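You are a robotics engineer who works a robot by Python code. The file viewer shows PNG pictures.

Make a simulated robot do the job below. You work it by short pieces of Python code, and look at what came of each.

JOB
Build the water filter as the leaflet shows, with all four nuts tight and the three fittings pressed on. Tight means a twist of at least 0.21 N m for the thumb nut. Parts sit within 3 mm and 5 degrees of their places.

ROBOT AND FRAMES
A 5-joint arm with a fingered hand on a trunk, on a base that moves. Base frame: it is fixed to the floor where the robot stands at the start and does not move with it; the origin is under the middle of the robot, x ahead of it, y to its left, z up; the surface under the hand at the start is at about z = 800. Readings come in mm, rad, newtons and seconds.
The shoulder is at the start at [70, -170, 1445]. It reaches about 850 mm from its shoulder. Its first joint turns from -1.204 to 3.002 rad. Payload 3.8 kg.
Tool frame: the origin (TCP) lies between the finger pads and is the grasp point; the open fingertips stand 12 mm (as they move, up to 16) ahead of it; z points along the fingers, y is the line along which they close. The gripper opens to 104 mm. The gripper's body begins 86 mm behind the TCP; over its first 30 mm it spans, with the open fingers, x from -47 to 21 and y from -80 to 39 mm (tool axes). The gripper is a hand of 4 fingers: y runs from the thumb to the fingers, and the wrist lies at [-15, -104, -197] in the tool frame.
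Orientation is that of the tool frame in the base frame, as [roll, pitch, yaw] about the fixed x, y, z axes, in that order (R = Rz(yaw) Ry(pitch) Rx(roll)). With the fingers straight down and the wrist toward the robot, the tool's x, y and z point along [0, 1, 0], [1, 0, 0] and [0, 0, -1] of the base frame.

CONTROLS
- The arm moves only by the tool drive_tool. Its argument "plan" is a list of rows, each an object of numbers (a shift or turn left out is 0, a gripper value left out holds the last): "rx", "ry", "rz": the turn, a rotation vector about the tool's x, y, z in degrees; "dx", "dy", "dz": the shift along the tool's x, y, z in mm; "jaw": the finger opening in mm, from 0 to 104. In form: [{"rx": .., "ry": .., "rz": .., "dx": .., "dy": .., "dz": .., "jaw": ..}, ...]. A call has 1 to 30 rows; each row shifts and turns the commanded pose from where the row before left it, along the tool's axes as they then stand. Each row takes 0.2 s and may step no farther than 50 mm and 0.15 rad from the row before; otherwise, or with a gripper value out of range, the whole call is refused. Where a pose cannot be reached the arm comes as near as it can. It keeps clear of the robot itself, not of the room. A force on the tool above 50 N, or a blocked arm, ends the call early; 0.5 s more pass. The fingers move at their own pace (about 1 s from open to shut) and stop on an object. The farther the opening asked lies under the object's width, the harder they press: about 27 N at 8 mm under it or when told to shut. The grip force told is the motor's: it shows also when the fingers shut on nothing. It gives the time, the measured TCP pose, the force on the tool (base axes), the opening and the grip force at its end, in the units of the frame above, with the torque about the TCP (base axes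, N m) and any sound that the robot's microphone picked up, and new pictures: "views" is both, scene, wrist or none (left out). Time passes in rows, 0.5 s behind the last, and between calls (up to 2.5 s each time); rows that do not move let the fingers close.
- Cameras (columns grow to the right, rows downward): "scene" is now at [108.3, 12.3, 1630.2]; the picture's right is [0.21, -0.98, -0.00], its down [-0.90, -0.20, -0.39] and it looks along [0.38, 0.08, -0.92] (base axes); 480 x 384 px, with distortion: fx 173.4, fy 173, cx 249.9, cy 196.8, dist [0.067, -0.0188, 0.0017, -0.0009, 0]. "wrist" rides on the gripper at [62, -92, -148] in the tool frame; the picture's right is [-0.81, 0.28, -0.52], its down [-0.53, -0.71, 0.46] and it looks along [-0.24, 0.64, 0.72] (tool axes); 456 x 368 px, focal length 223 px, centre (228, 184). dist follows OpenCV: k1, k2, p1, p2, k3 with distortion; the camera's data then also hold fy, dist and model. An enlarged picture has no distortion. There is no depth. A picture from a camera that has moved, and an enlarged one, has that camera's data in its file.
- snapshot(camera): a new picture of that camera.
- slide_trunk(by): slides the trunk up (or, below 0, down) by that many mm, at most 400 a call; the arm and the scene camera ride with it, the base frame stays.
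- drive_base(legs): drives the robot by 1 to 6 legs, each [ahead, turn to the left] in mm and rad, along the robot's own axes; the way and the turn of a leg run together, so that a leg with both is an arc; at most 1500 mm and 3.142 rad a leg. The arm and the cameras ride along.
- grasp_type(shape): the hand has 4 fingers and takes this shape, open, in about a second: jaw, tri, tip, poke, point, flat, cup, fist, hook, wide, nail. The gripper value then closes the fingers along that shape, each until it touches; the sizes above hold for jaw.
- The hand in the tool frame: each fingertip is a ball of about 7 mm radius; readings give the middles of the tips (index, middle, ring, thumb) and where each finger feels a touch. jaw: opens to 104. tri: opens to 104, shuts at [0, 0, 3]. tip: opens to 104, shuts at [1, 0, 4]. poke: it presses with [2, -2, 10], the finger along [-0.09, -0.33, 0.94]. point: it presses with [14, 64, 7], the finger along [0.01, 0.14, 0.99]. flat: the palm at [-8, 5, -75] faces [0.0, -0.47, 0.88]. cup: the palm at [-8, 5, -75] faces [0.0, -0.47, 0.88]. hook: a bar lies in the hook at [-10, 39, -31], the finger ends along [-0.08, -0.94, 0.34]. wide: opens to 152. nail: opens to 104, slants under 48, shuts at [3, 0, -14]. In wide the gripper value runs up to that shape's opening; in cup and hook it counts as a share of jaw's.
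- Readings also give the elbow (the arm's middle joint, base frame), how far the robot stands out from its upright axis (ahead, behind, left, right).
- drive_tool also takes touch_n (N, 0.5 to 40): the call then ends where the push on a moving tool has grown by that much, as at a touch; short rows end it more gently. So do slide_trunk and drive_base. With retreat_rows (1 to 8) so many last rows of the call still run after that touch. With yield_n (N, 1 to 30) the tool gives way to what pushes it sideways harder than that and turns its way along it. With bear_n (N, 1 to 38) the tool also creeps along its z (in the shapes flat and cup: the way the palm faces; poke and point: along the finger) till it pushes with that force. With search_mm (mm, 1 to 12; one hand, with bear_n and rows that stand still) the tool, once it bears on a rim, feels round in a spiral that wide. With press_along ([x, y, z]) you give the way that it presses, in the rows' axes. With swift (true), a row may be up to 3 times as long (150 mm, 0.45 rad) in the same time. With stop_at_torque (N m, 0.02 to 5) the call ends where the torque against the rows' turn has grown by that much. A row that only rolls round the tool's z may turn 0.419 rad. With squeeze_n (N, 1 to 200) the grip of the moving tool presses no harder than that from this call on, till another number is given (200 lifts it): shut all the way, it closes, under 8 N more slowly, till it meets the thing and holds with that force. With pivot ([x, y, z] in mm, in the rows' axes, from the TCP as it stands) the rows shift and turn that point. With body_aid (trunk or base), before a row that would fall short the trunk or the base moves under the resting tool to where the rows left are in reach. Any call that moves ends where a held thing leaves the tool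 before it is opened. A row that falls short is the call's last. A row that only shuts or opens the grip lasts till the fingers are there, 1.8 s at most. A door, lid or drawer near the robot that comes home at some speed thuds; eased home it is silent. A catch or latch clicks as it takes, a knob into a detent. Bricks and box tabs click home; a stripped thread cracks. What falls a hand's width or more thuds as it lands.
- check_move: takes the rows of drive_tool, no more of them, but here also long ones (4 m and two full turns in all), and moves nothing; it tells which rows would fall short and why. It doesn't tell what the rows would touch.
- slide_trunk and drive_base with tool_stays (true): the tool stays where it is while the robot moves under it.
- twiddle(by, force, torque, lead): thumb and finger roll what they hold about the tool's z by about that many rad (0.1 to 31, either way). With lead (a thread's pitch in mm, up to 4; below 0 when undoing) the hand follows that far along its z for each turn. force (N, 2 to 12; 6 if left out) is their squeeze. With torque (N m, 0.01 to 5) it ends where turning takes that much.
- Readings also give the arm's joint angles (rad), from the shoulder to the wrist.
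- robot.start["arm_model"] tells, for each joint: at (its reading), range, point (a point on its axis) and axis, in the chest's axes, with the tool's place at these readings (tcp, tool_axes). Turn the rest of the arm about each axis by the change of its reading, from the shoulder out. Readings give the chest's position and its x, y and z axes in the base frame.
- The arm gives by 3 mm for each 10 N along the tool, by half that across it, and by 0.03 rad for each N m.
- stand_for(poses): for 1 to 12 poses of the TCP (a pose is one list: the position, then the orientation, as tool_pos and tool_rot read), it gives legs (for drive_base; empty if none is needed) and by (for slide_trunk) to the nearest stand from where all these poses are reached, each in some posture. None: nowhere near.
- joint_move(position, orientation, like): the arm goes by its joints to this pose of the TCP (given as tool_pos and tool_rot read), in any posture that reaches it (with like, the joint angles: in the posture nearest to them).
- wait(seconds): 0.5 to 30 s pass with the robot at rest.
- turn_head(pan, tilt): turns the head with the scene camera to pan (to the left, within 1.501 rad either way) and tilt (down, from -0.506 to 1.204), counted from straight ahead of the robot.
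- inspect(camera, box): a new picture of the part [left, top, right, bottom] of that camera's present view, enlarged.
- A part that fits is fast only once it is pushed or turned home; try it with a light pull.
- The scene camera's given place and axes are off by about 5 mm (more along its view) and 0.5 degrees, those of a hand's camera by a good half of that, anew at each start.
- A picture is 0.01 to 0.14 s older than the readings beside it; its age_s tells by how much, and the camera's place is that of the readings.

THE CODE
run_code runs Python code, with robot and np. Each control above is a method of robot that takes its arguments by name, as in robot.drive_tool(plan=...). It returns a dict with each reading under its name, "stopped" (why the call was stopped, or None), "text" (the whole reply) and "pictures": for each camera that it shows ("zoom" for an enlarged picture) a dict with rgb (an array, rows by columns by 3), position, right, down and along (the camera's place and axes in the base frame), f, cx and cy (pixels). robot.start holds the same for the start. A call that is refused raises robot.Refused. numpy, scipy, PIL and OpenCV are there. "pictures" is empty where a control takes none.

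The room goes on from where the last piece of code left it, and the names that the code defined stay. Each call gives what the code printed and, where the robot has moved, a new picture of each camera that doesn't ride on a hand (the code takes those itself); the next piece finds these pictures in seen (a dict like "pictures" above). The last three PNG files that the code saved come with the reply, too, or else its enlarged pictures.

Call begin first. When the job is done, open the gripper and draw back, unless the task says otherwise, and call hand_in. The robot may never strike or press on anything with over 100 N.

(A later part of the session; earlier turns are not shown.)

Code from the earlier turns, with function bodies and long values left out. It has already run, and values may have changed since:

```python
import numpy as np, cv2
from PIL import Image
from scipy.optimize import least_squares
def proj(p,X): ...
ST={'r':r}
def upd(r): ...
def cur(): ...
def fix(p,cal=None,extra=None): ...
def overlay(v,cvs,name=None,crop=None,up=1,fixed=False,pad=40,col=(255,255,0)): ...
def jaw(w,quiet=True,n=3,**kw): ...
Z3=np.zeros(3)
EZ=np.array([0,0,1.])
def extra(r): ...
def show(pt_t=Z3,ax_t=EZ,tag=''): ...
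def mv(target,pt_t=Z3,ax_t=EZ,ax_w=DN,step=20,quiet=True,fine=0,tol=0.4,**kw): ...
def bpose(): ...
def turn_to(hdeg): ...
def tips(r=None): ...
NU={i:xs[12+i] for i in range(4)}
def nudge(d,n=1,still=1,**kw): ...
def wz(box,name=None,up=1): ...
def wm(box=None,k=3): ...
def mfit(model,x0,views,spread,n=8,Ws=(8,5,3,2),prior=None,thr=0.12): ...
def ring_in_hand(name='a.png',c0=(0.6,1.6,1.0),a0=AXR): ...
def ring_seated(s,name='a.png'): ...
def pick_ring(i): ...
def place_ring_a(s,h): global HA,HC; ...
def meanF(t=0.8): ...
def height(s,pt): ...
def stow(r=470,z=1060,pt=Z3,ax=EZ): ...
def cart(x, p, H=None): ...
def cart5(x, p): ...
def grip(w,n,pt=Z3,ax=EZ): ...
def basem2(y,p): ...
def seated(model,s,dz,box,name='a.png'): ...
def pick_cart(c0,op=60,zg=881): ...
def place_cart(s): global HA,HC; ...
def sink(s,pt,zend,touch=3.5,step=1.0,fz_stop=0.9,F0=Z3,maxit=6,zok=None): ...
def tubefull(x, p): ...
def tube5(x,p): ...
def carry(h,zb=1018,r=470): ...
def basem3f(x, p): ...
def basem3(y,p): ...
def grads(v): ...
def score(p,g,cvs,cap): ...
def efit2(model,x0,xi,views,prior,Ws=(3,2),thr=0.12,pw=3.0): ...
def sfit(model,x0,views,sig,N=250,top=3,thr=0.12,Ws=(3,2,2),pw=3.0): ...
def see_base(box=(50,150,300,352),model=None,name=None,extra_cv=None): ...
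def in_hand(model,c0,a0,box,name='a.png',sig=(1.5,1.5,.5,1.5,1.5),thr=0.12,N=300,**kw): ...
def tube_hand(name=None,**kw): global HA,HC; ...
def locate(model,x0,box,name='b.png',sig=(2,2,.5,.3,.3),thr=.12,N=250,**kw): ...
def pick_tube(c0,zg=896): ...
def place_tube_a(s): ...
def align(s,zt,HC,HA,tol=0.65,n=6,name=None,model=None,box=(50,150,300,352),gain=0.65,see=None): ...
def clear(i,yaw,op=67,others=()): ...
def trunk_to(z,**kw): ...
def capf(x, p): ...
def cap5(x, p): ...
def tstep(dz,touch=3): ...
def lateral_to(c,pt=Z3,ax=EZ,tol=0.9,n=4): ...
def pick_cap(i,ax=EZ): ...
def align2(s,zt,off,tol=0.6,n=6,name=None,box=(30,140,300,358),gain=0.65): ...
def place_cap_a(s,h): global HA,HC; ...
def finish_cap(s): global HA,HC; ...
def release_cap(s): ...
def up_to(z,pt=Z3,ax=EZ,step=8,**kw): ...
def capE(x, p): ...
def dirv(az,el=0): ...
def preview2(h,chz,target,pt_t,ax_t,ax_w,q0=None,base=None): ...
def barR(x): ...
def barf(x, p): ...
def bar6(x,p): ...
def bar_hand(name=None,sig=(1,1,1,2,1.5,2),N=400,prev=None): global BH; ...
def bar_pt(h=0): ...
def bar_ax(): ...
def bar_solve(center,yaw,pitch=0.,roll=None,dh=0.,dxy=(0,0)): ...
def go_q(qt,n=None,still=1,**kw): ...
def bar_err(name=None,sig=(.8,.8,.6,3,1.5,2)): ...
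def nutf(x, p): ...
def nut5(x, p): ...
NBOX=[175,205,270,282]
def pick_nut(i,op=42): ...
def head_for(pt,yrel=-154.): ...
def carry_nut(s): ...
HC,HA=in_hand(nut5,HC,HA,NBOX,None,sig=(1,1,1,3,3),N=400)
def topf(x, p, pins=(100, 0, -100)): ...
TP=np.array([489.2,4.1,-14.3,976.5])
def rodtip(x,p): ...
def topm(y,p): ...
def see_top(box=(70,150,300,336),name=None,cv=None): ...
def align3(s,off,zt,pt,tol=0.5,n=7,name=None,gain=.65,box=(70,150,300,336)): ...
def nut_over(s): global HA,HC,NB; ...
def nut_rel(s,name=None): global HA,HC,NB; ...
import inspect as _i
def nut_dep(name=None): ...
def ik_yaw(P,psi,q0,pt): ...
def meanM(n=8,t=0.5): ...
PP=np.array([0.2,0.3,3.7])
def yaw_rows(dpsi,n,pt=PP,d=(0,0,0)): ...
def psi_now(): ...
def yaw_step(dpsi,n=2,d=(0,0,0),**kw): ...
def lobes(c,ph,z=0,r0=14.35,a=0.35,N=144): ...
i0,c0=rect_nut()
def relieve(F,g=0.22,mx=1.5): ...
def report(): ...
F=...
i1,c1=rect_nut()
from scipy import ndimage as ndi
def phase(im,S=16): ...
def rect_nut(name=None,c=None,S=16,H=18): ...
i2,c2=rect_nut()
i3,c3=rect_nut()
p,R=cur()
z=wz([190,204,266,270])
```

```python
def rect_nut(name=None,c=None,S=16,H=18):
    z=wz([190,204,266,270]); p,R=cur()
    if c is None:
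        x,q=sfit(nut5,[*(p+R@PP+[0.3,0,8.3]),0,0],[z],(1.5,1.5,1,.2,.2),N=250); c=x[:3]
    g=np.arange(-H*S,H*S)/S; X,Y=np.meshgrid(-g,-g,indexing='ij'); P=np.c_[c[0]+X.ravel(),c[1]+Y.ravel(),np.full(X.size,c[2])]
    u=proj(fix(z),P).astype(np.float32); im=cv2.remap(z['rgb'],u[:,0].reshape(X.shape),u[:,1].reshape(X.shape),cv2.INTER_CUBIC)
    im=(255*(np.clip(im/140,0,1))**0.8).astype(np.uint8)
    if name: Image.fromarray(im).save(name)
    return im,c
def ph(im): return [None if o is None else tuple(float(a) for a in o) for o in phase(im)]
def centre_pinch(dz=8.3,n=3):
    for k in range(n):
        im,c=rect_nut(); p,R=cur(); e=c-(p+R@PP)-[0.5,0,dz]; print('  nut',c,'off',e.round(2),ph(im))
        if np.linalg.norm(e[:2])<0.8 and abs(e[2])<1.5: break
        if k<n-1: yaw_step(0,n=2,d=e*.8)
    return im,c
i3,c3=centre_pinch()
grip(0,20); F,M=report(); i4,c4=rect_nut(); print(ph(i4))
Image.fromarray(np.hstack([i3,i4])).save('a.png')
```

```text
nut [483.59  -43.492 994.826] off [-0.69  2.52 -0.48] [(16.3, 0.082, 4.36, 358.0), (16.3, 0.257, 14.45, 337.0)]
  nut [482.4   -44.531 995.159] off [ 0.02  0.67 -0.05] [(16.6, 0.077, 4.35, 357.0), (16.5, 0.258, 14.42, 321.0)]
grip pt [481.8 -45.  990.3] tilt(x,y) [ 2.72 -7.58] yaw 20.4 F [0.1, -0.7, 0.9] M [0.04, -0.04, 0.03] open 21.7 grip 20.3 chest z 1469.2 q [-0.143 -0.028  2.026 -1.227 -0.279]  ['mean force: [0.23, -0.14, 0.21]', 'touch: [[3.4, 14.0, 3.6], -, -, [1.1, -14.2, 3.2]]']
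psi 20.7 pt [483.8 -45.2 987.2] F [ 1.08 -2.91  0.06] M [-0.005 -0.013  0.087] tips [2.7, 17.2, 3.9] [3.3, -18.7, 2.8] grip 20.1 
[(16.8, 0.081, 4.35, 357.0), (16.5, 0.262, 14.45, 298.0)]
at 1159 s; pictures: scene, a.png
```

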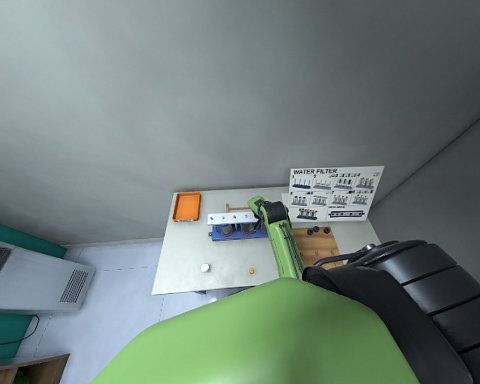

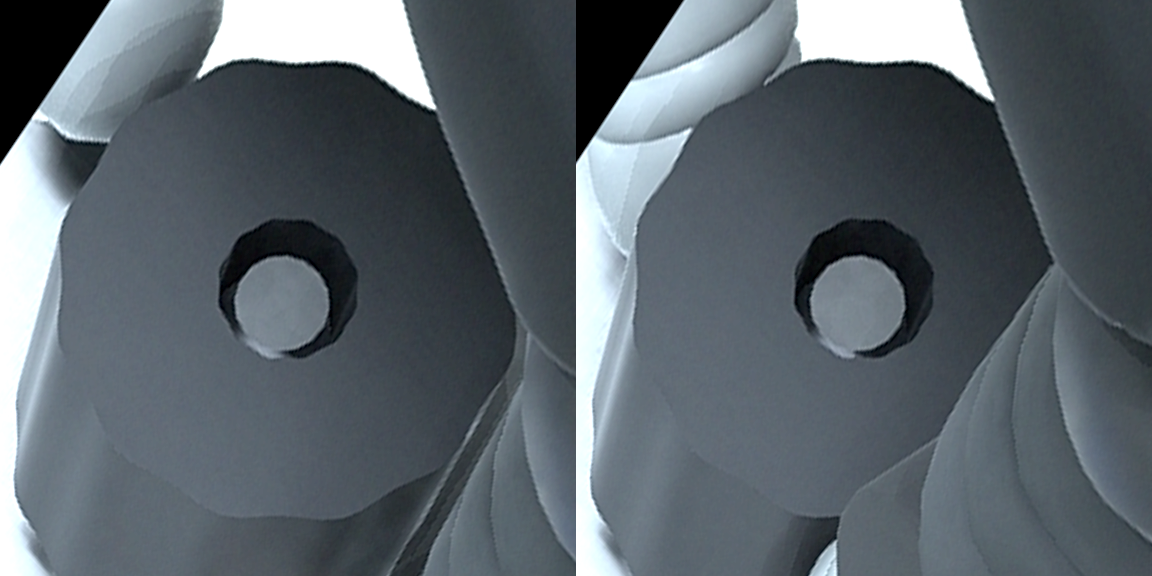

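```python
def phv():
    im,c=rect_nut(); o=ph(im); return o[1][0] if o[1] else None
LOG=[]
def stroke(F,goal=0.28,lim=-15,step=2.0,nmax=16):
    h=np.degrees(ST['r']['robot x, y, heading'][2])
    for k in range(nmax):
        if psi_now()-h-step<lim: return False
        r=yaw_step(-step,d=relieve(F)); ex=[l for l in extra(r) if not l.startswith(('touch','mean force'))]
        if ex: print(ex)
        F,M=report(); a=phv(); print('     nut phase',a); LOG.append((M[2],a))
        if np.linalg.norm(F)>11 or r['stopped']: print('side load / stop'); return False
        if M[2]>=goal: return True
    return False
ok=stroke(F); print(ok)
```

```text
psi 18.2 pt [481.4 -42.  986.3] F [0.39 6.86 0.01] M [ 0.022 -0.01   0.005] tips [1.9, 16.7, 4.1] [5.2, -17.1, 2.7] grip 19.6 
     nut phase 16.3
psi 16.5 pt [481.2 -40.9 985.3] F [ 0.28  8.03 -0.05] M [ 0.015 -0.052 -0.107] tips [-0.6, 16.6, 3.6] [3.2, -16.2, 2.8] grip 19.8 
     nut phase 15.4
psi 14.5 pt [482.  -39.9 985.9] F [-0.28  8.88  0.17] M [ 0.037 -0.     0.028] tips [-0.6, 16.6, 3.6] [1.2, -18.4, 3.0] grip 20.3 
     nut phase 15.5
psi 12.3 pt [481.4 -38.9 986. ] F [ 0.54  6.55 -0.05] M [ 0.017 -0.01   0.01 ] tips [-0.2, 15.5, 3.7] [-0.1, -17.9, 2.8] grip 20.1 
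     nut phase 4.5
psi 10.4 pt [479.3 -33.4 985.4] F [-0.06  5.3   0.19] M [ 0.008 -0.025  0.002] tips [4.4, 7.0, 1.5] [8.3, -1.9, -2.0] grip 19.9 
     nut phase 29.0
psi 8.4 pt [483.7 -31.3 986.2] F [ 3.65 18.37  0.25] M [ 0.065 -0.005  0.077] tips [2.3, 6.1, 3.2] [7.9, 2.2, 0.2] grip 19.7 
     nut phase 6.2
side load / stop
False
at 1183 s; pictures: scene, 1431_zoom.png, 1439_zoom.png, 1447_zoom.png
```

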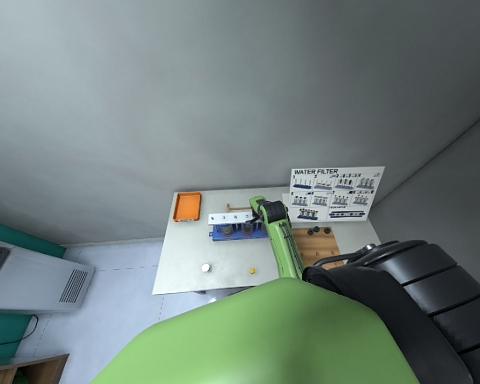

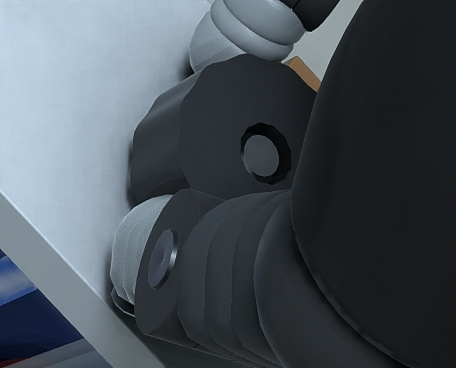

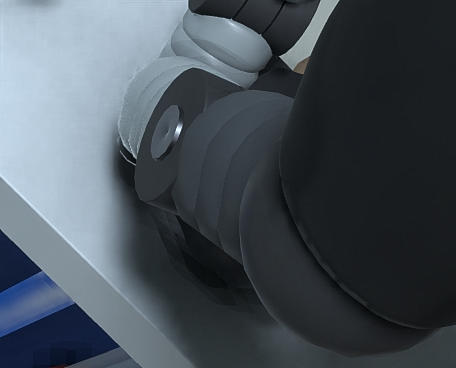

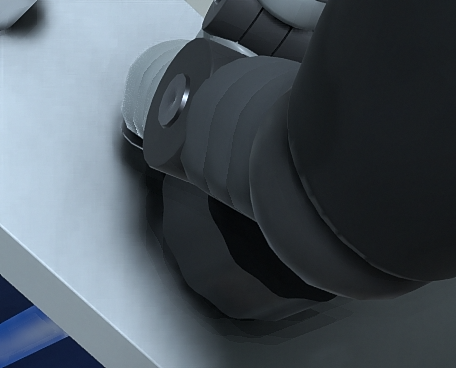

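```python
jaw(42,n=5); show(PP); print(tips() if callable(tips) else '')
z=wz([100,130,330,330],'a.png',1.6)
y,q=see_top(name='b.png'); print(y,q,TP)
```

```text
pt [484.4 -32.2 986.4] tilt(x,y) [-0.33  1.17] yaw 8.7 F [0.0, 0.2, -1.3] M [0.0, 0.0, 0.02] open 43.3 grip 0.0 chest z 1469.9 q [-0.129 -0.033  2.012 -1.241 -0.019]  ['mean force: [0.69, 1.9, 0.01]']
[[ 511.706  -28.532  986.322]
 [ 482.477  -42.96  1036.707]
 [ 481.117  -59.12  1044.688]
 [ 454.525  -36.959  987.178]]
[488.972   4.244 -14.231 976.917] (0.12, 0.39, 0.39) [489.2   4.1 -14.3 976.5]
at 1186 s; pictures: scene, a.png, b.png
```

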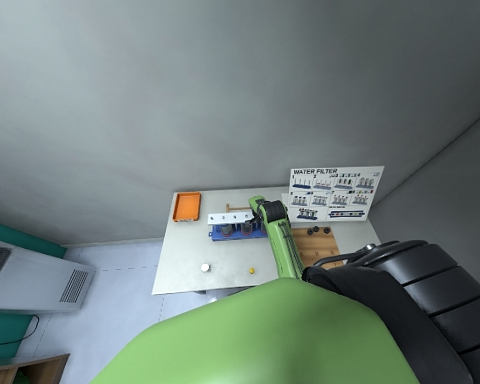

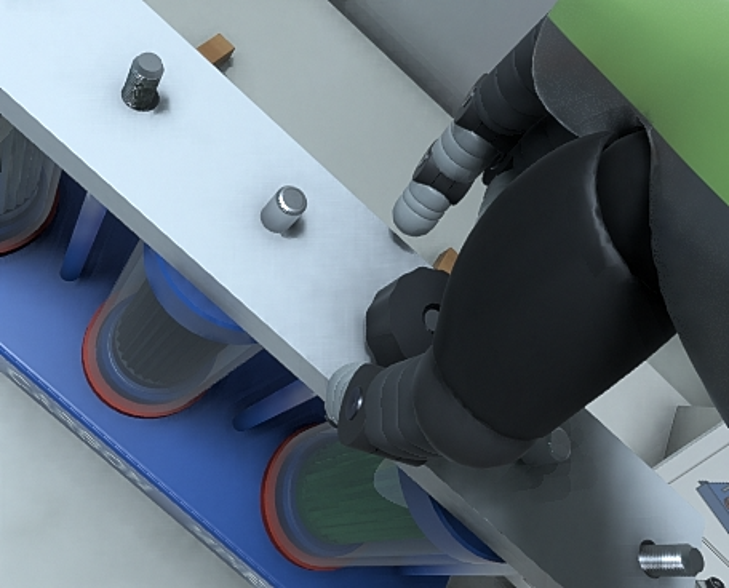

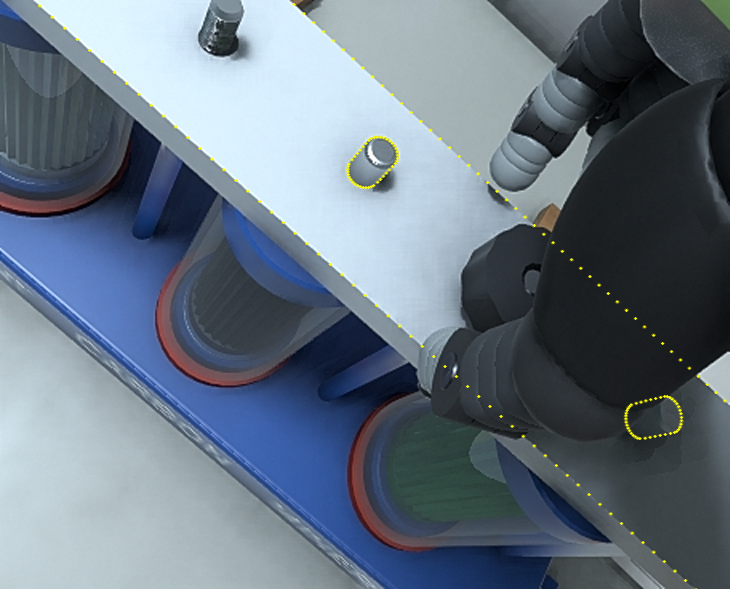

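```python
ST['pt'],ST['ax']=Z3,EZ
nudge((0,0,25),n=5); mv([483.5,-46,1035],step=8,quiet=False)
r=upd(robot.grasp_type(shape='tri')); print(r['fingertips'])
for w in (60,40,28,20):
    r=jaw(w,n=4); print(w,r['opening'],r['fingertips'])
r=jaw(44,n=4); print(r['opening'],r['fingertips'])
z=wz([100,130,330,330],'a.png',1.6)
```

```text
pt [ 484.6  -45.4 1035.4] tilt(x,y) [-0.07 -0.18] yaw 8.2 F [0.1, 0.8, 0.7] M [-0.03, 0.0, -0.03] open 43.3 grip 0.0 chest z 1469.9 q [-0.098 -0.002  2.145 -1.403 -0.005]  
[[8.2, 58.3, 3.2], [-10.4, 53.6, 3.8], [-24.7, -7.2, -55.1], [-0.1, -59.2, 1.7]]
60 59.9 [[8.0, 37.4, 4.2], [-9.1, 36.5, 4.0], [-24.7, -7.2, -55.1], [0.1, -37.8, 2.7]]
40 39.9 [[8.7, 27.2, 3.8], [-8.4, 27.1, 3.4], [-24.7, -7.2, -55.1], [-0.3, -28.3, 2.7]]
28 28.4 [[8.7, 19.9, 4.1], [-9.1, 21.4, 3.7], [-25.2, -7.4, -55.3], [-0.2, -21.6, 3.5]]
20 18.4 [[9.7, 17.5, 4.0], [-9.1, 17.0, 4.3], [-25.2, -6.6, -55.1], [-1.1, -17.9, 2.7]]
42.2 [[9.7, 29.4, 3.2], [-8.5, 29.1, 4.2], [-25.2, -6.6, -55.1], [0.5, -30.4, 3.0]]
at 1199 s; pictures: scene, a.png
```

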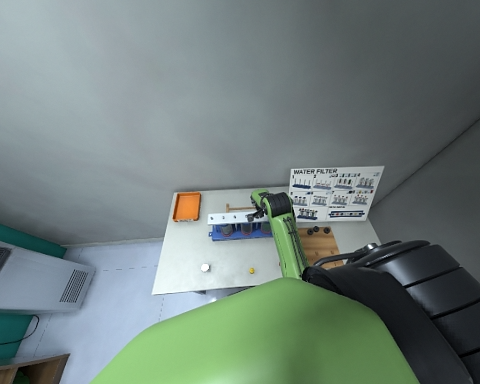

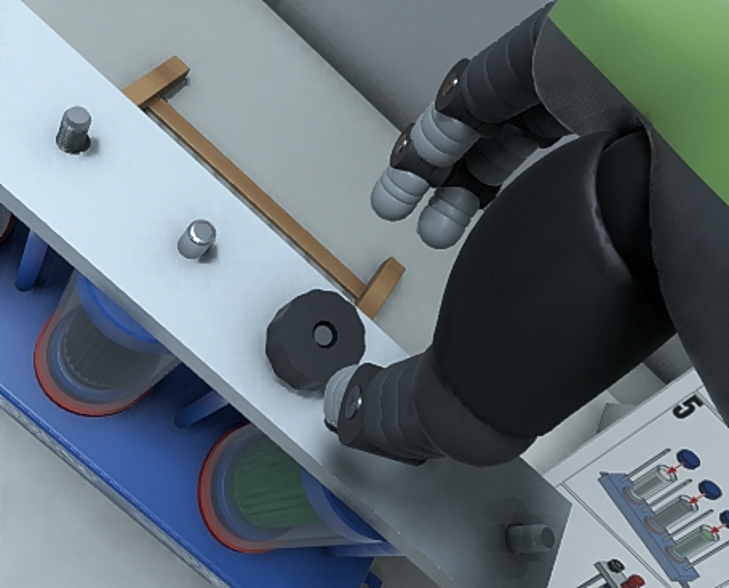

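```python
PP=np.array([0.,0.6,3.5])
x,q=locate(nut5,[483.6,-45.6,994.5,0,0],[150,170,280,292],'b.png',sig=(1.5,1.5,.4,.2,.2)); print(x,q); c=x[:3]
r=mv(c+[0,0,8],PP,step=5,touch_n=3); r=mv(c+[0,0,-7.3],PP,step=4,touch_n=3); show(PP)
def rect_nut(name=None,c=None,S=16,H=18):
    z=wz([190,204,266,270]); p,R=cur()
    if c is None:
        x,q=sfit(nut5,[*(p+R@PP+[0,0,7.5]),0,0],[z],(1.5,1.5,1,.2,.2),N=250); c=x[:3]
    g=np.arange(-H*S,H*S)/S; X,Y=np.meshgrid(-g,-g,indexing='ij'); P=np.c_[c[0]+X.ravel(),c[1]+Y.ravel(),np.full(X.size,c[2])]
    u=proj(fix(z),P).astype(np.float32); im=cv2.remap(z['rgb'],u[:,0].reshape(X.shape),u[:,1].reshape(X.shape),cv2.INTER_CUBIC)
    im=(255*(np.clip(im/140,0,1))**0.8).astype(np.uint8)
    if name: Image.fromarray(im).save(name)
    return im,c
def centre_pinch(dz=7.3,n=4):
    for k in range(n):
        im,c=rect_nut(); p,R=cur(); e=c-(p+R@PP)-[0,0,dz]; print('  nut',c,'off',e.round(2),ph(im))
        if np.linalg.norm(e[:2])<0.8 and abs(e[2])<1.3: break
        if k<n-1: yaw_step(0,n=2,d=e*.75)
    return im,c
i0,c0=centre_pinch()
yaw_step(12,n=5,touch_n=4); yaw_step(-2,n=1); i1,c1=centre_pinch()
grip(0,18); F,M=report(); i2,c2=rect_nut(); print(ph(i2))
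Image.fromarray(np.hstack([i0,i2])).save('a.png')
```

```text
located [484.    -45.153 994.454  -0.011   0.009] (0.33, 0.71, 0.82)
[484.    -45.153 994.454  -0.011   0.009] (0.33, 0.71, 0.82)
 pt [485.5 -44.4 986. ] tilt(x,y) [0.07 0.13] yaw 8.0 F [0.1, 0.5, -0.2] M [0.0, 0.0, 0.0] open 42.2 grip 0.1 chest z 1469.9 q [-0.133 -0.005  2.014 -1.236 -0.002]  
  nut [483.438 -46.172 993.557] off [-2.06 -1.76  0.26] [(15.3, 0.08, 4.39, 360.0), (15.2, 0.268, 14.55, 329.0)]
  nut [483.783 -45.718 993.958] off [-0.72 -0.2   0.16] [(15.5, 0.081, 4.37, 360.0), (15.2, 0.264, 14.48, 322.0)]
  nut [484.003 -44.823 993.685] off [0.01 0.67 0.26] [(15.5, 0.077, 4.37, 357.0), (15.2, 0.264, 14.46, 348.0)]
grip pt [483.  -44.6 989.6] tilt(x,y) [ 2.06 -6.06] yaw 18.0 F [-0.5, -0.1, -0.9] M [-0.02, 0.0, 0.02] open 18.8 grip 17.0 chest z 1469.9 q [-0.141 -0.023  2.026 -1.229 -0.223]  ['mean force: [-0.01, 0.12, 0.01]', 'touch: [[7.2, 13.4, 4.6], [-6.6, 11.3, 3.4], -, [0.0, -14.9, 3.5]]']
psi 18.1 pt [483.5 -44.7 986. ] F [-0.22 -0.44 -0.12] M [0.027 0.013 0.045] tips [8.3, 16.2, 3.9] [-2.1, -18.3, 3.4] grip 18.3 
[(15.2, 0.082, 4.36, 354.0), (15.4, 0.276, 14.47, 289.0)]
at 1210 s; pictures: scene, b.png, a.png
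```

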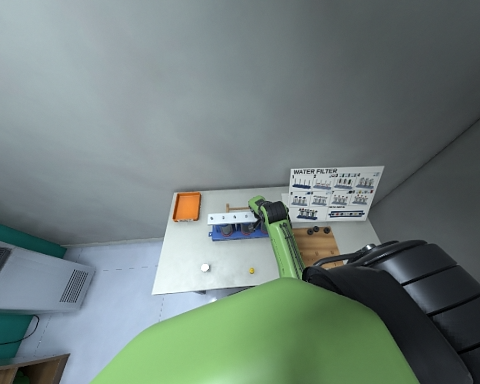

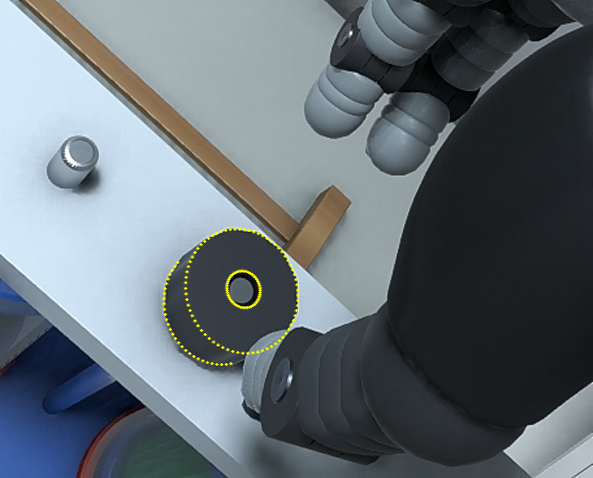

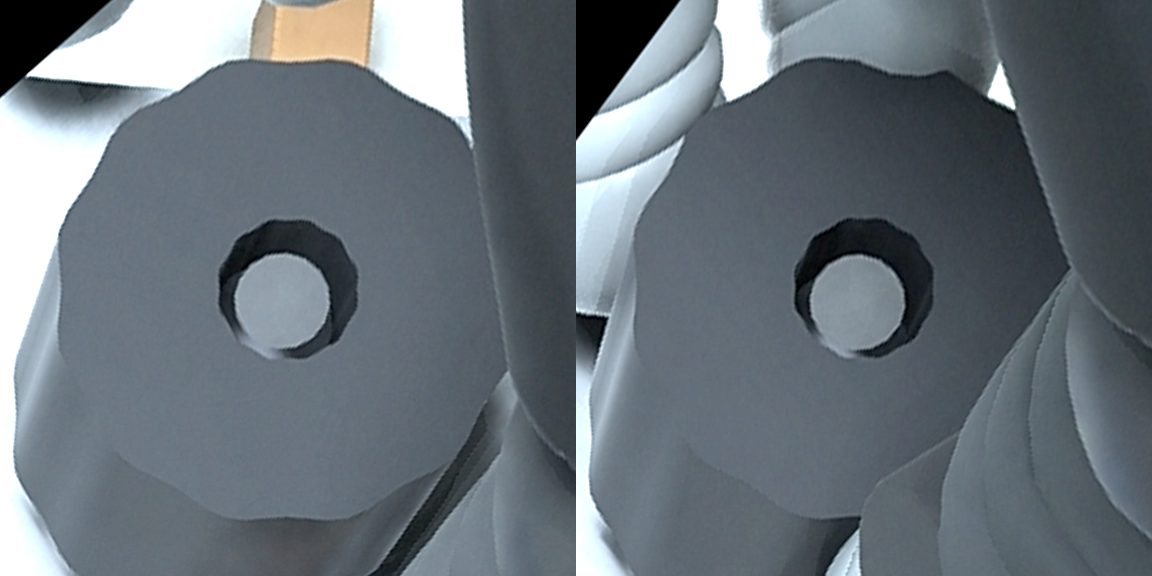

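```python
def stroke(goal=0.28,lim=-14,step=2.5,nmax=16,fmax=8):
    h=np.degrees(ST['r']['robot x, y, heading'][2]); d=np.zeros(3)
    for k in range(nmax):
        if psi_now()-h-step<lim: return False
        r=yaw_step(-step,d=d); ex=[l for l in extra(r) if not l.startswith(('touch','mean force'))]
        if ex: print(ex)
        F,M,sd=meanM(4); im,c=rect_nut(); o=ph(im); p,R=cur(); e=c-(p+R@PP); r=ST['r']
        Mz=M[2]+np.cross((p-c)/1000,F)[2]; tp=np.array(r['fingertips'])
        print(f"psi {psi_now():.1f} off {e.round(1)} F {F} M {M} Mz {Mz:.3f} tips x {tp[[0,1,3],0]} grip {r['grasp_force']} phase {o[0] and o[0][0]} {o[1] and o[1][0]}"); LOG.append((Mz,o))
        if np.linalg.norm(F)>fmax or np.linalg.norm(e[:2])>3.2 or r['stopped']: print('side load / stop'); return False
        if Mz>=goal: return True
        d=np.r_[np.clip(e[:2]*.4*(np.abs(e[:2])>1.0),-.8,.8),0]
    return False
ok=stroke(); print(ok); rect_nut('a.png')
```

```text
psi 15.7 off [-0.3 -0.2  7.8] F [-1.07 -2.55  0.38] M [-0.002  0.008  0.102] Mz 0.103 tips x [ 8.3 -9.1 -1.3] grip 17.9 phase 15.8 15.5
psi 13.3 off [-0.7  0.3  8. ] F [-1.38 -0.52  0.15] M [-0.015  0.03   0.115] Mz 0.115 tips x [ 8.3 -9.1 -0.3] grip 18.2 phase 15.8 15.5
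psi 10.6 off [-0.6 -0.4  8.3] F [-1.58  2.07 -0.02] M [-0.01  -0.002  0.088] Mz 0.089 tips x [ 9.4 -9.1  1.9] grip 18.2 phase 15.6 15.6
psi 8.1 off [-0.7 -0.9  8.5] F [-2.08  3.57 -0.08] M [-0.008 -0.002  0.035] Mz 0.037 tips x [ 9.4 -9.6 -1.4] grip 17.7 phase 16.0 15.6
psi 5.6 off [-0.5 -1.1  8.6] F [-2.08  3.26  0.08] M [-0.025  0.     0.078] Mz 0.080 tips x [ 9.4 -9.6 -1.4] grip 17.8 phase 15.8 15.6
psi 3.2 off [-0.1 -1.2  8.2] F [-2.52  4.45  0.1 ] M [-0.015  0.02   0.092] Mz 0.092 tips x [ 8.7 -9.6 -1.4] grip 17.8 phase 15.9 15.5
psi 0.9 off [-0.7 -1.3  8.7] F [-2.17  3.42  0.14] M [-0.025  0.02   0.167] Mz 0.169 tips x [ 8.7 -9.6 -1.7] grip 18.3 phase 16.2 15.8
psi -1.7 off [-0.7 -1.2  8.7] F [-1.93  4.02 -0.03] M [-0.002  0.002  0.22 ] Mz 0.222 tips x [ 8.7 -9.  -0.6] grip 18.2 phase 16.1 16.0
psi -4.1 off [-0.3 -1.5  7.7] F [-1.17  4.75  0.  ] M [-0.045  0.005  0.26 ] Mz 0.259 tips x [ 8.7 -9.  -0.6] grip 18.5 phase 17.1 16.8
False
at 1234 s; pictures: scene, a.png
```

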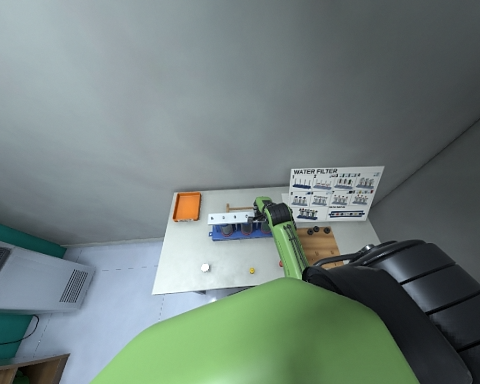

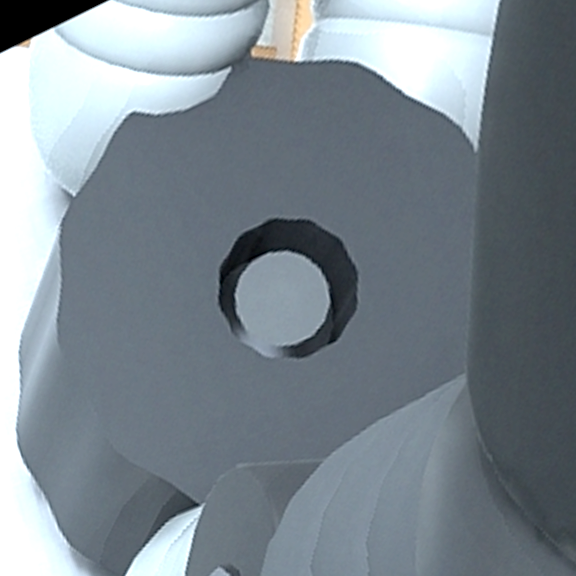

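```python
yaw_step(0,n=1,d=(0,0,0.7))
ok=stroke(goal=0.31,lim=-23); print(ok); rect_nut('a.png'); z=wz([120,150,330,330],'b.png',1.5)
```

```text
psi -6.5 off [-0.8 -0.7  8.2] F [-1.78  4.72  0.07] M [-0.032  0.008  0.26 ] Mz 0.261 tips x [ 8.7 -7.6 -0.6] grip 18.1 phase 18.3 18.3
psi -9.0 off [-0.9 -0.9  8.1] F [-1.92  2.92  0.07] M [-0.035  0.012  0.252] Mz 0.253 tips x [ 8.7 -8.2 -0.6] grip 18.5 phase 18.8 18.7
psi -11.4 off [-0.4 -0.6  8. ] F [-1.9   2.78  0.16] M [-0.052 -0.015  0.25 ] Mz 0.249 tips x [ 9.8 -8.2  1.9] grip 18.4 phase 21.4 21.2
psi -13.9 off [-0.1 -0.8  7.7] F [-1.88  2.42  0.06] M [-0.08  -0.022  0.278] Mz 0.276 tips x [ 9.8 -8.   1.9] grip 17.6 phase 22.8 22.5
False
at 1246 s; pictures: scene, a.png, b.png
```

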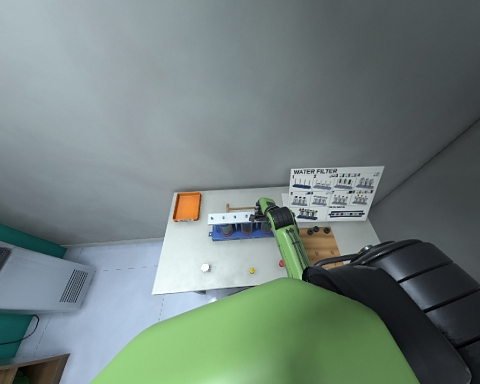

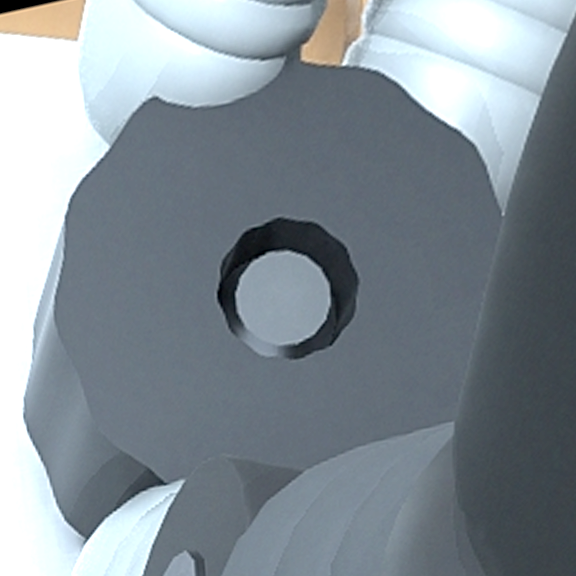

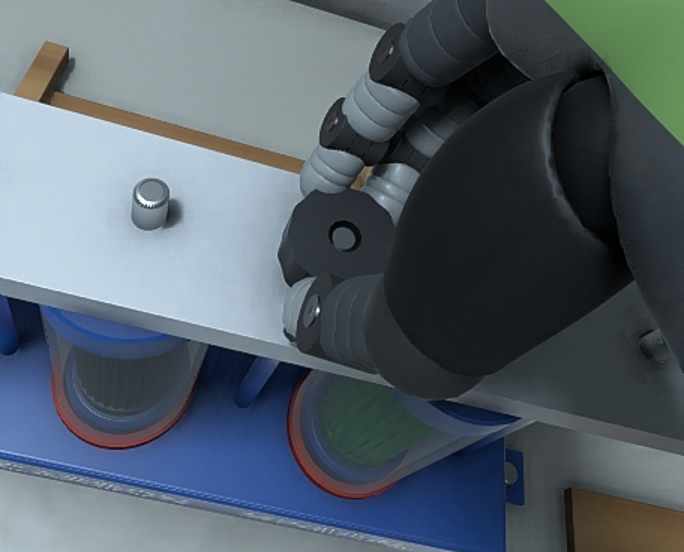

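```python
def release_nut(z=1040):
    jaw(42,n=4); im,c=rect_nut(); print('released, phase',ph(im))
    h=np.degrees(ST['r']['robot x, y, heading'][2]); d=h-psi_now(); yaw_step(d,n=int(abs(d)/3)+1,d=(0,0,3))
    ST['pt'],ST['ax']=Z3,EZ; nudge((0,0,25),n=5); p,R=cur(); mv([*p[:2],z],step=10,quiet=False)
release_nut()
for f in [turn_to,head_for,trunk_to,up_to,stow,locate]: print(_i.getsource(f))
print(NU,[head_for(np.array(n)) for n in NU])
```

```text
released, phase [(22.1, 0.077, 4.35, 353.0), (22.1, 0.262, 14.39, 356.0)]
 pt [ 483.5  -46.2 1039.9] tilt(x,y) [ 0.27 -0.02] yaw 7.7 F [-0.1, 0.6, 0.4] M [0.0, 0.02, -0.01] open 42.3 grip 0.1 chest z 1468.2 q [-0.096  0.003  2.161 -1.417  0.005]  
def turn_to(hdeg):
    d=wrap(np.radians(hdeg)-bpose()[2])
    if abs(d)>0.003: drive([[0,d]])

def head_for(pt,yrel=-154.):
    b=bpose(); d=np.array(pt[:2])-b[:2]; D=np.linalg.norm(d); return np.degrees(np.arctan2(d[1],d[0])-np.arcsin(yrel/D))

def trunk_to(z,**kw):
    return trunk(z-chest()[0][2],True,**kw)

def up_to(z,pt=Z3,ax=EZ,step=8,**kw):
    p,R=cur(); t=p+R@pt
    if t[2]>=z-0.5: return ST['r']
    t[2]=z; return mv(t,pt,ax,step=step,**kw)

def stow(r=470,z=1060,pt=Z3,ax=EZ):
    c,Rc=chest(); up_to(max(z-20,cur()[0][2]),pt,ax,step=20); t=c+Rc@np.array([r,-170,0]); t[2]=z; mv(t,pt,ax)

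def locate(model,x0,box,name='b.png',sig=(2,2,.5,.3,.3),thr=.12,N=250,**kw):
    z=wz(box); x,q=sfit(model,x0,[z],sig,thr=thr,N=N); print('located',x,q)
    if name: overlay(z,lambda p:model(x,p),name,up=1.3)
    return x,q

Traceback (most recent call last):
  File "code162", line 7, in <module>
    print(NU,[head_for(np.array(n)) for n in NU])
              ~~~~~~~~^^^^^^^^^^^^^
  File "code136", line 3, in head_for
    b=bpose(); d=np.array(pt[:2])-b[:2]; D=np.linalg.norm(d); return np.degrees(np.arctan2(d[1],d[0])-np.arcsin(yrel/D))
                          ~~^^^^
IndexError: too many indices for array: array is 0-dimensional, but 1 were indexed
at 1253 s; pictures: scene, 1566_zoom.png
```

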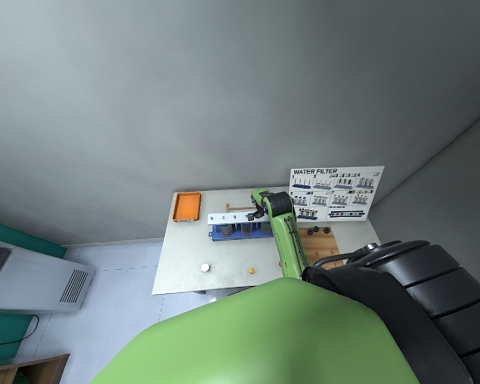

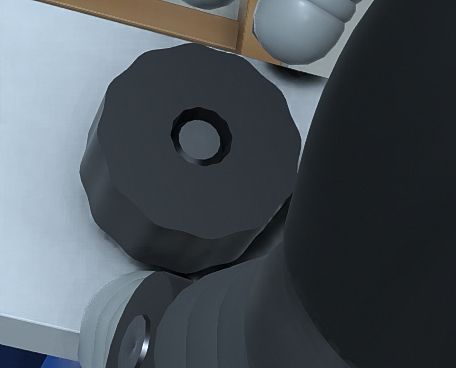

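```python
print(NU,{k:head_for(np.array(v)) for k,v in NU.items()},bpose())
for k,v in NU.items(): print(k,np.linalg.norm(np.array(v[:2])-bpose()[:2]))
```

```text
{0: array([ 432.469, -264.016,  827.   ,    4.365]), 1: array([ 428.86 , -315.903,  827.   ,    4.339]), 2: array([ 438.751, -351.462,  827.   ,    4.332]), 3: array([ 423.614, -402.06 ,  827.   ,    4.329])} {0: np.float64(-19.983900200193396), 1: np.float64(-25.64099523654278), 2: np.float64(-28.569285702124045), 3: np.float64(-33.78949796222217)} [31.4  45.7   0.14]
0 506.7350580102948
1 537.3366960762881
2 568.9221902544493
3 595.2487965191948
at 1253 s; pictures: none, as the robot has not moved
```

```python
def fetch_nut(i,h):
    global HC,HA
    upd(robot.grasp_type(shape='tip')); jaw(42)
    turn_to(h); mv([*NU[i][:2],1040],step=12); trunk_to(1420); mv([*NU[i][:2],920],step=12,quiet=False)
    HC,HA=pick_nut(i)
fetch_nut(1,-24)
```

```text
pt [ 430.4 -316.7  920.3] tilt(x,y) [-0.21  0.17] yaw -26.6 F [0.3, 0.4, -0.7] M [0.01, -0.01, -0.04] open 42.4 grip 0.0 chest z 1420.3 q [ 0.07   0.033  1.726 -1.154  0.059]  
located [ 429.389 -315.874  827.198   -0.008    0.005] (0.46, 0.62, 0.93)
located [ 429.347 -315.462  827.718   -0.003    0.039] (0.49, 0.59, 0.92)
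  off [ -0.151  -0.522 -12.083]
 pt [ 429.8 -315.1  822.3] tilt(x,y) [0.11 0.01] yaw -26.1 F [0.4, -0.9, -0.1] M [-0.02, 0.0, -0.02] open 42.4 grip 0.0 chest z 1420.3 q [ 0.079  0.028  1.37  -0.801  0.047]  
grip pt [ 429.8 -315.   822.6] tilt(x,y) [ 0.21 -0.04] yaw -26.1 F [-0.6, -0.6, -0.2] M [-0.01, -0.01, 0.01] open 24.7 grip 4.1 chest z 1420.3 q [ 0.079  0.028  1.372 -0.803  0.047]  ['mean force: [0.02, 0.02, 0.08]', 'touch: [[1.3, 14.3, 4.0], -, -, [0.5, -15.2, 3.4]]']
 pt [ 429.8 -315.9  853.4] tilt(x,y) [0.11 0.01] yaw -26.1 F [-0.8, -0.4, 0.4] M [-0.01, -0.02, -0.01] open 24.7 grip 3.7 chest z 1420.3 q [ 0.063  0.03   1.496 -0.911  0.049]  ['touch: [[1.2, 13.4, 4.0], -, -, [-0.4, -13.4, 2.9]]']
in hand [ 431.675 -316.397  856.875    1.166    1.328] (0.47, 0.49, 0.74) tool [ 0.383  1.908 -3.472] [-1.806 -0.622 99.982]
at 1276 s; pictures: scene, b.png, a.png
```

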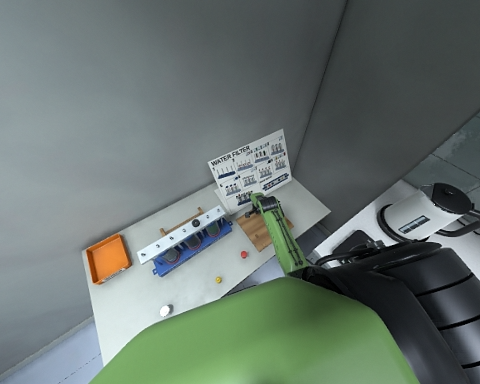

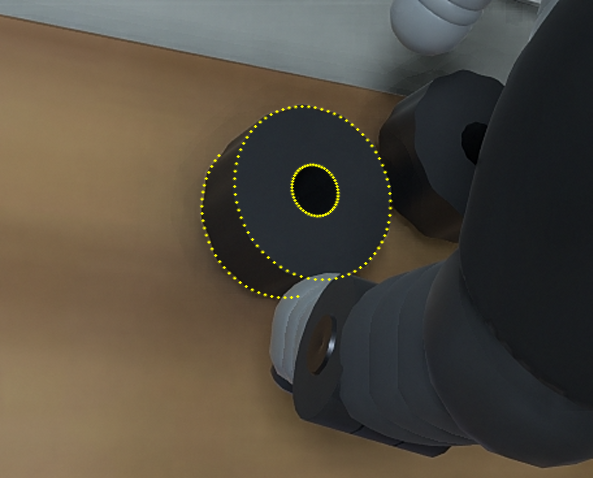

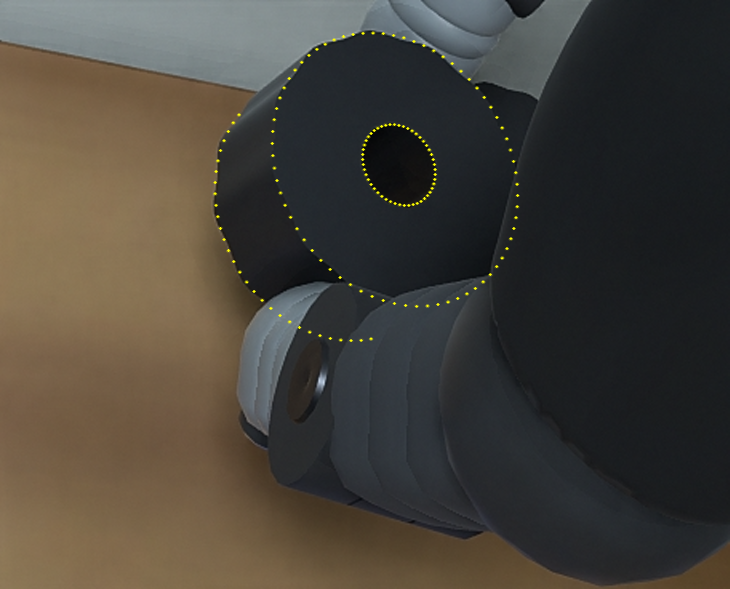

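```python
grip(0,10); print(ST['r']['fingertips']); print(meanM(3)); show()
HC,HA=in_hand(nut5,HC,HA,NBOX,sig=(1.2,1.2,1.2,4,4),N=400)
```

```text
grip pt [ 429.7 -316.   853.3] tilt(x,y) [0.11 0.01] yaw -26.1 F [-0.9, -0.3, -1.1] M [-0.01, 0.05, 0.01] open 24.0 grip 4.6 chest z 1420.3 q [ 0.063  0.03   1.494 -0.911  0.049]  ['mean force: [-0.16, -0.03, 0.02]', 'touch: [[2.5, 14.6, 3.8], -, -, [0.2, -13.2, 2.5]]']
[[0.7, 18.3, 4.2], [-9.6, -3.5, -56.2], [-24.4, -5.2, -62.8], [-0.1, -20.1, 2.7]]
(array([-0.11, -0.11, -0.17]), array([ 0.   , -0.007,  0.003]), array([0.   , 0.021, 0.021]))
 pt [ 429.7 -316.   853.3] tilt(x,y) [0.11 0.01] yaw -26.1 F [-0.3, -0.2, -0.3] M [0.0, -0.03, 0.03] open 24.0 grip 4.4 chest z 1420.3 q [ 0.063  0.03   1.494 -0.911  0.049]  ['mean force: [-0.26, 0.08, -0.52]', 'touch: [[2.6, 15.1, 4.4], -, -, [-0.2, -14.4, 3.1]]']
in hand [ 431.486 -315.877  857.201    0.289    1.186] (0.41, 0.43, 0.72) tool [ 0.901  1.556 -3.898] [-1.292  0.104 99.992]
at 1279 s; pictures: scene, a.png
```

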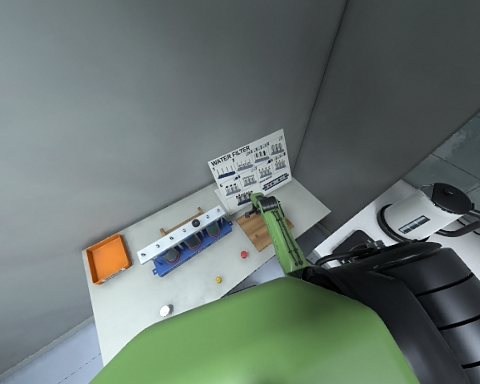

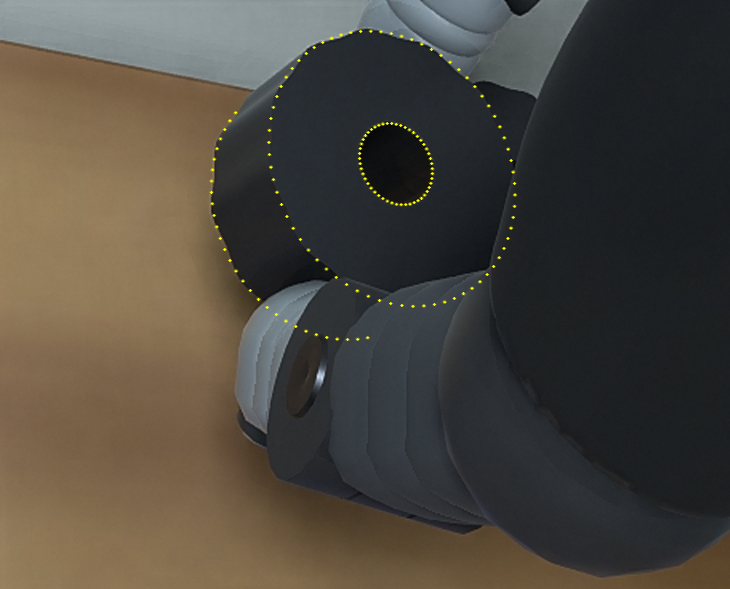

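```python
for k in range(2):
    upd(robot.wait(seconds=6)); show(); HC,HA=in_hand(nut5,HC,HA,NBOX,sig=(1.2,1.2,1.2,3,3),N=300)
```

```text
pt [ 429.7 -316.   853.3] tilt(x,y) [0.11 0.01] yaw -26.1 F [-0.3, 0.1, 0.4] M [-0.02, 0.02, 0.05] open 25.4 grip 4.6 chest z 1420.3 q [ 0.063  0.03   1.494 -0.911  0.049]  ['mean force: [-0.07, 0.0, -0.17]', 'touch: [[0.9, 14.8, 3.6], -, -, [0.8, -15.0, 3.5]]']
in hand [ 431.038 -315.843  857.586    0.201    1.056] (0.48, 0.48, 0.74) tool [ 0.734  1.14  -4.283] [-1.137  0.125 99.993]
 pt [ 429.7 -316.   853.3] tilt(x,y) [0.11 0.01] yaw -26.1 F [-0.4, 0.2, -0.2] M [-0.04, 0.01, 0.01] open 25.4 grip 4.2 chest z 1420.3 q [ 0.063  0.03   1.494 -0.911  0.049]  ['mean force: [0.08, -0.01, -0.19]', 'touch: [[1.1, 13.2, 3.5], -, -, [1.5, -14.5, 2.8]]']
in hand [ 431.005 -315.751  857.732    0.878    1.267] (0.45, 0.49, 0.74) tool [ 0.803  1.07  -4.43 ] [-1.624 -0.39  99.986]
at 1291 s; pictures: scene, a.png
```

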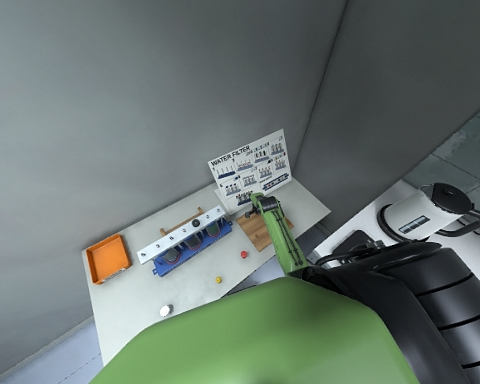

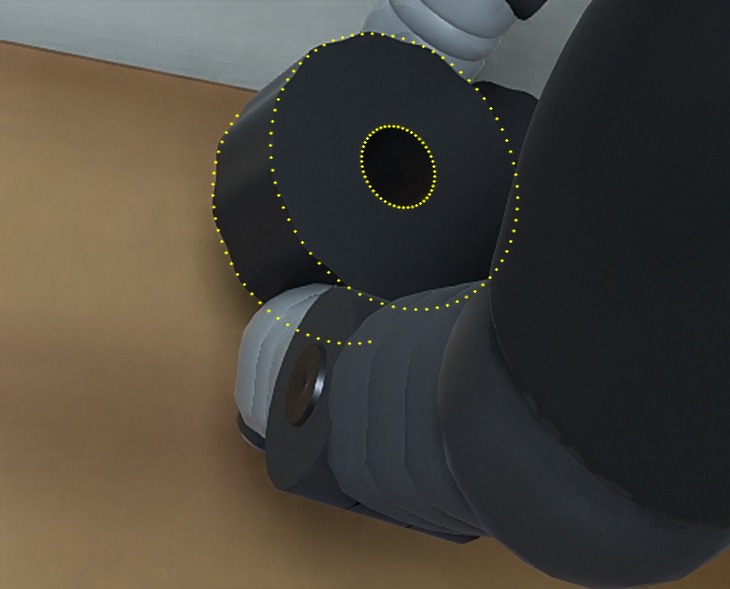

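```python
carry_nut(50); show(); HC,HA=in_hand(nut5,HC,HA,NBOX,sig=(1.2,1.2,1.2,3,3),N=400)
y,q=see_top(name='b.png'); print(y,q)
```

```text
pt [ 493.8   53.6 1039. ] tilt(x,y) [0.12 0.11] yaw 20.2 F [0.0, 0.0, -0.3] M [0.01, 0.0, 0.0] open 24.7 grip 4.4 chest z 1468.6 q [-0.105  0.005  2.154 -1.401  0.01 ]  ['touch: [[1.8, 12.4, 4.1], -, -, [1.5, -13.9, 3.4]]']
 pt [ 493.1   52.5 1034.6] tilt(x,y) [0.12 0.11] yaw 20.2 F [0.0, 0.0, -0.3] M [0.01, 0.0, 0.0] open 24.7 grip 4.4 chest z 1468.6 q [-0.105  0.005  2.154 -1.401  0.01 ]  ['touch: [[1.8, 12.4, 4.1], -, -, [1.5, -13.9, 3.4]]']
in hand [ 493.674   53.948 1039.145   -1.098    0.231] (0.39, 0.53, 0.77) tool [ 1.165  1.051 -4.541] [-0.696  0.691 99.995]
[488.721   4.358 -14.272 976.101] (0.09, 0.52, 0.55)
at 1302 s; pictures: scene, a.png, b.png
```

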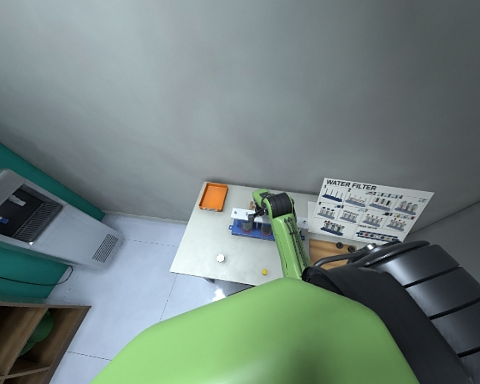

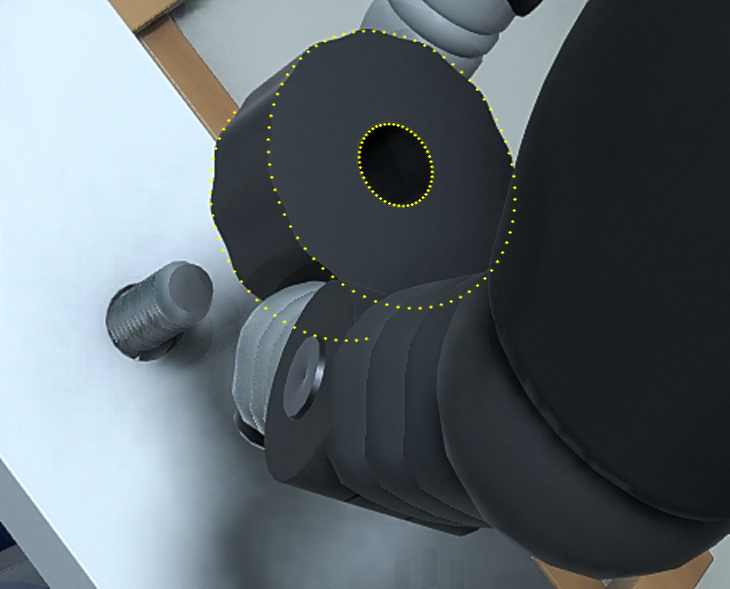

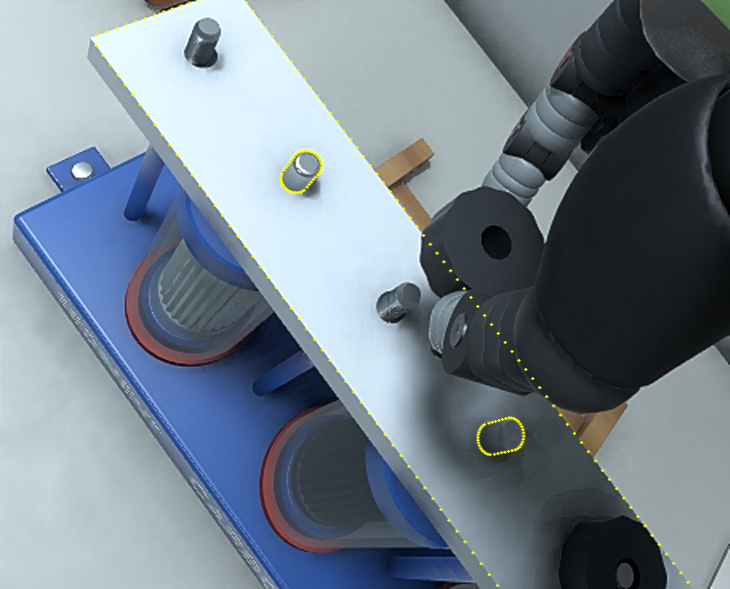

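```python
def nut_down(s):
    for k in range(9):
        rel=nut_rel(s)
        if rel[2]<3.4: break
        d=np.r_[np.clip(-rel[:2]*.6*(np.abs(rel[:2])>.45),-.8,.8),-min(4.5,rel[2]-2.2)]
        r=nudge(d,n=6,touch_n=2.5)
        if r['stopped']:
            F,M,sd=meanM(2); print('   touch',F)
            if F[2]>1.5: break
    return nut_rel(s,'a.png')
y,e=nut_over(50)
if np.linalg.norm(e[:2])<0.8: rel=nut_down(50); show(); print(meanM(2))
```

```text
in hand [ 492.1     52.737 1018.448   -0.24     0.443] (0.4, 0.55, 0.72) tool [ 1.119  1.124 -4.452] [-0.798  0.731 99.994]
  top [488.358   2.517 -14.274 976.554] (0.1, 0.46, 0.47) err [ 0.066  0.234 -4.194]
  top [488.562   3.716 -14.376 975.725] (0.11, 0.41, 0.45) err [-0.287 -0.996 -0.426]
  top [488.594   3.782 -14.585 975.703] (0.12, 0.42, 0.45) err [-0.395 -1.053 -0.55 ]
  top [489.508   5.29  -14.582 976.69 ] (0.12, 0.42, 0.42) err [ 0.402  0.293 -0.459]
in hand [ 492.563   55.306 1015.331   -0.727   -0.275] (0.31, 0.53, 0.71) tool [ 1.15   0.669 -4.932] [-0.291  1.336 99.991]
nut bottom above bar [-0.779 -0.3   20.654] tilt [0.416 0.158]
in hand [ 492.334   54.096 1011.239   -0.364    0.352] (0.41, 0.48, 0.74) tool [ 1.107  0.732 -4.842] [-0.556  0.78  99.995]
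nut bottom above bar [-0.41  -0.504 16.535] tilt [ 0.209 -0.202]
in hand [ 492.67    55.071 1006.634    0.458    1.761] (0.4, 0.53, 0.74) tool [ 0.88   1.86  -4.245] [-1.693 -0.379 99.985]
nut bottom above bar [ 0.901 -0.887 11.375] tilt [-0.262 -1.009]
in hand [ 493.8     54.097 1000.755    0.729    1.266] (0.43, 0.51, 0.73) tool [ 0.735  2.056 -3.964] [-1.236 -0.562 99.991]
nut bottom above bar [1.177 0.046 5.765] tilt [-0.418 -0.725]
in hand [493.567  54.949 997.749  -1.283   1.078] (0.47, 0.53, 0.72) tool [ 0.695  2.009 -4.059] [-1.656  1.389 99.977]
nut bottom above bar [ 0.871 -0.445  2.751] tilt [ 0.735 -0.618]
in hand [493.675  54.906 997.608  -1.735   1.639] (0.44, 0.49, 0.72) tool [ 0.617  2.096 -3.918] [-2.339  1.617 99.96 ]
nut bottom above bar [ 1.116 -0.573  2.56 ] tilt [ 0.994 -0.939]
 pt [491.9  53.6 993.7] tilt(x,y) [-0.34 -0.  ] yaw 20.3 F [0.6, -0.9, -0.5] M [0.0, -0.03, 0.01] open 26.1 grip 4.7 chest z 1468.6 q [-0.141  0.003  2.037 -1.255  0.009]  ['touch: [[1.3, 15.1, 4.0], -, -, [0.1, -13.8, 3.5]]']
(array([ 1.16, -0.17,  0.29]), array([ 0.015, -0.045,  0.02 ]), array([0.025, 0.015, 0.01 ]))
at 1314 s; pictures: scene, b.png, a.png
```

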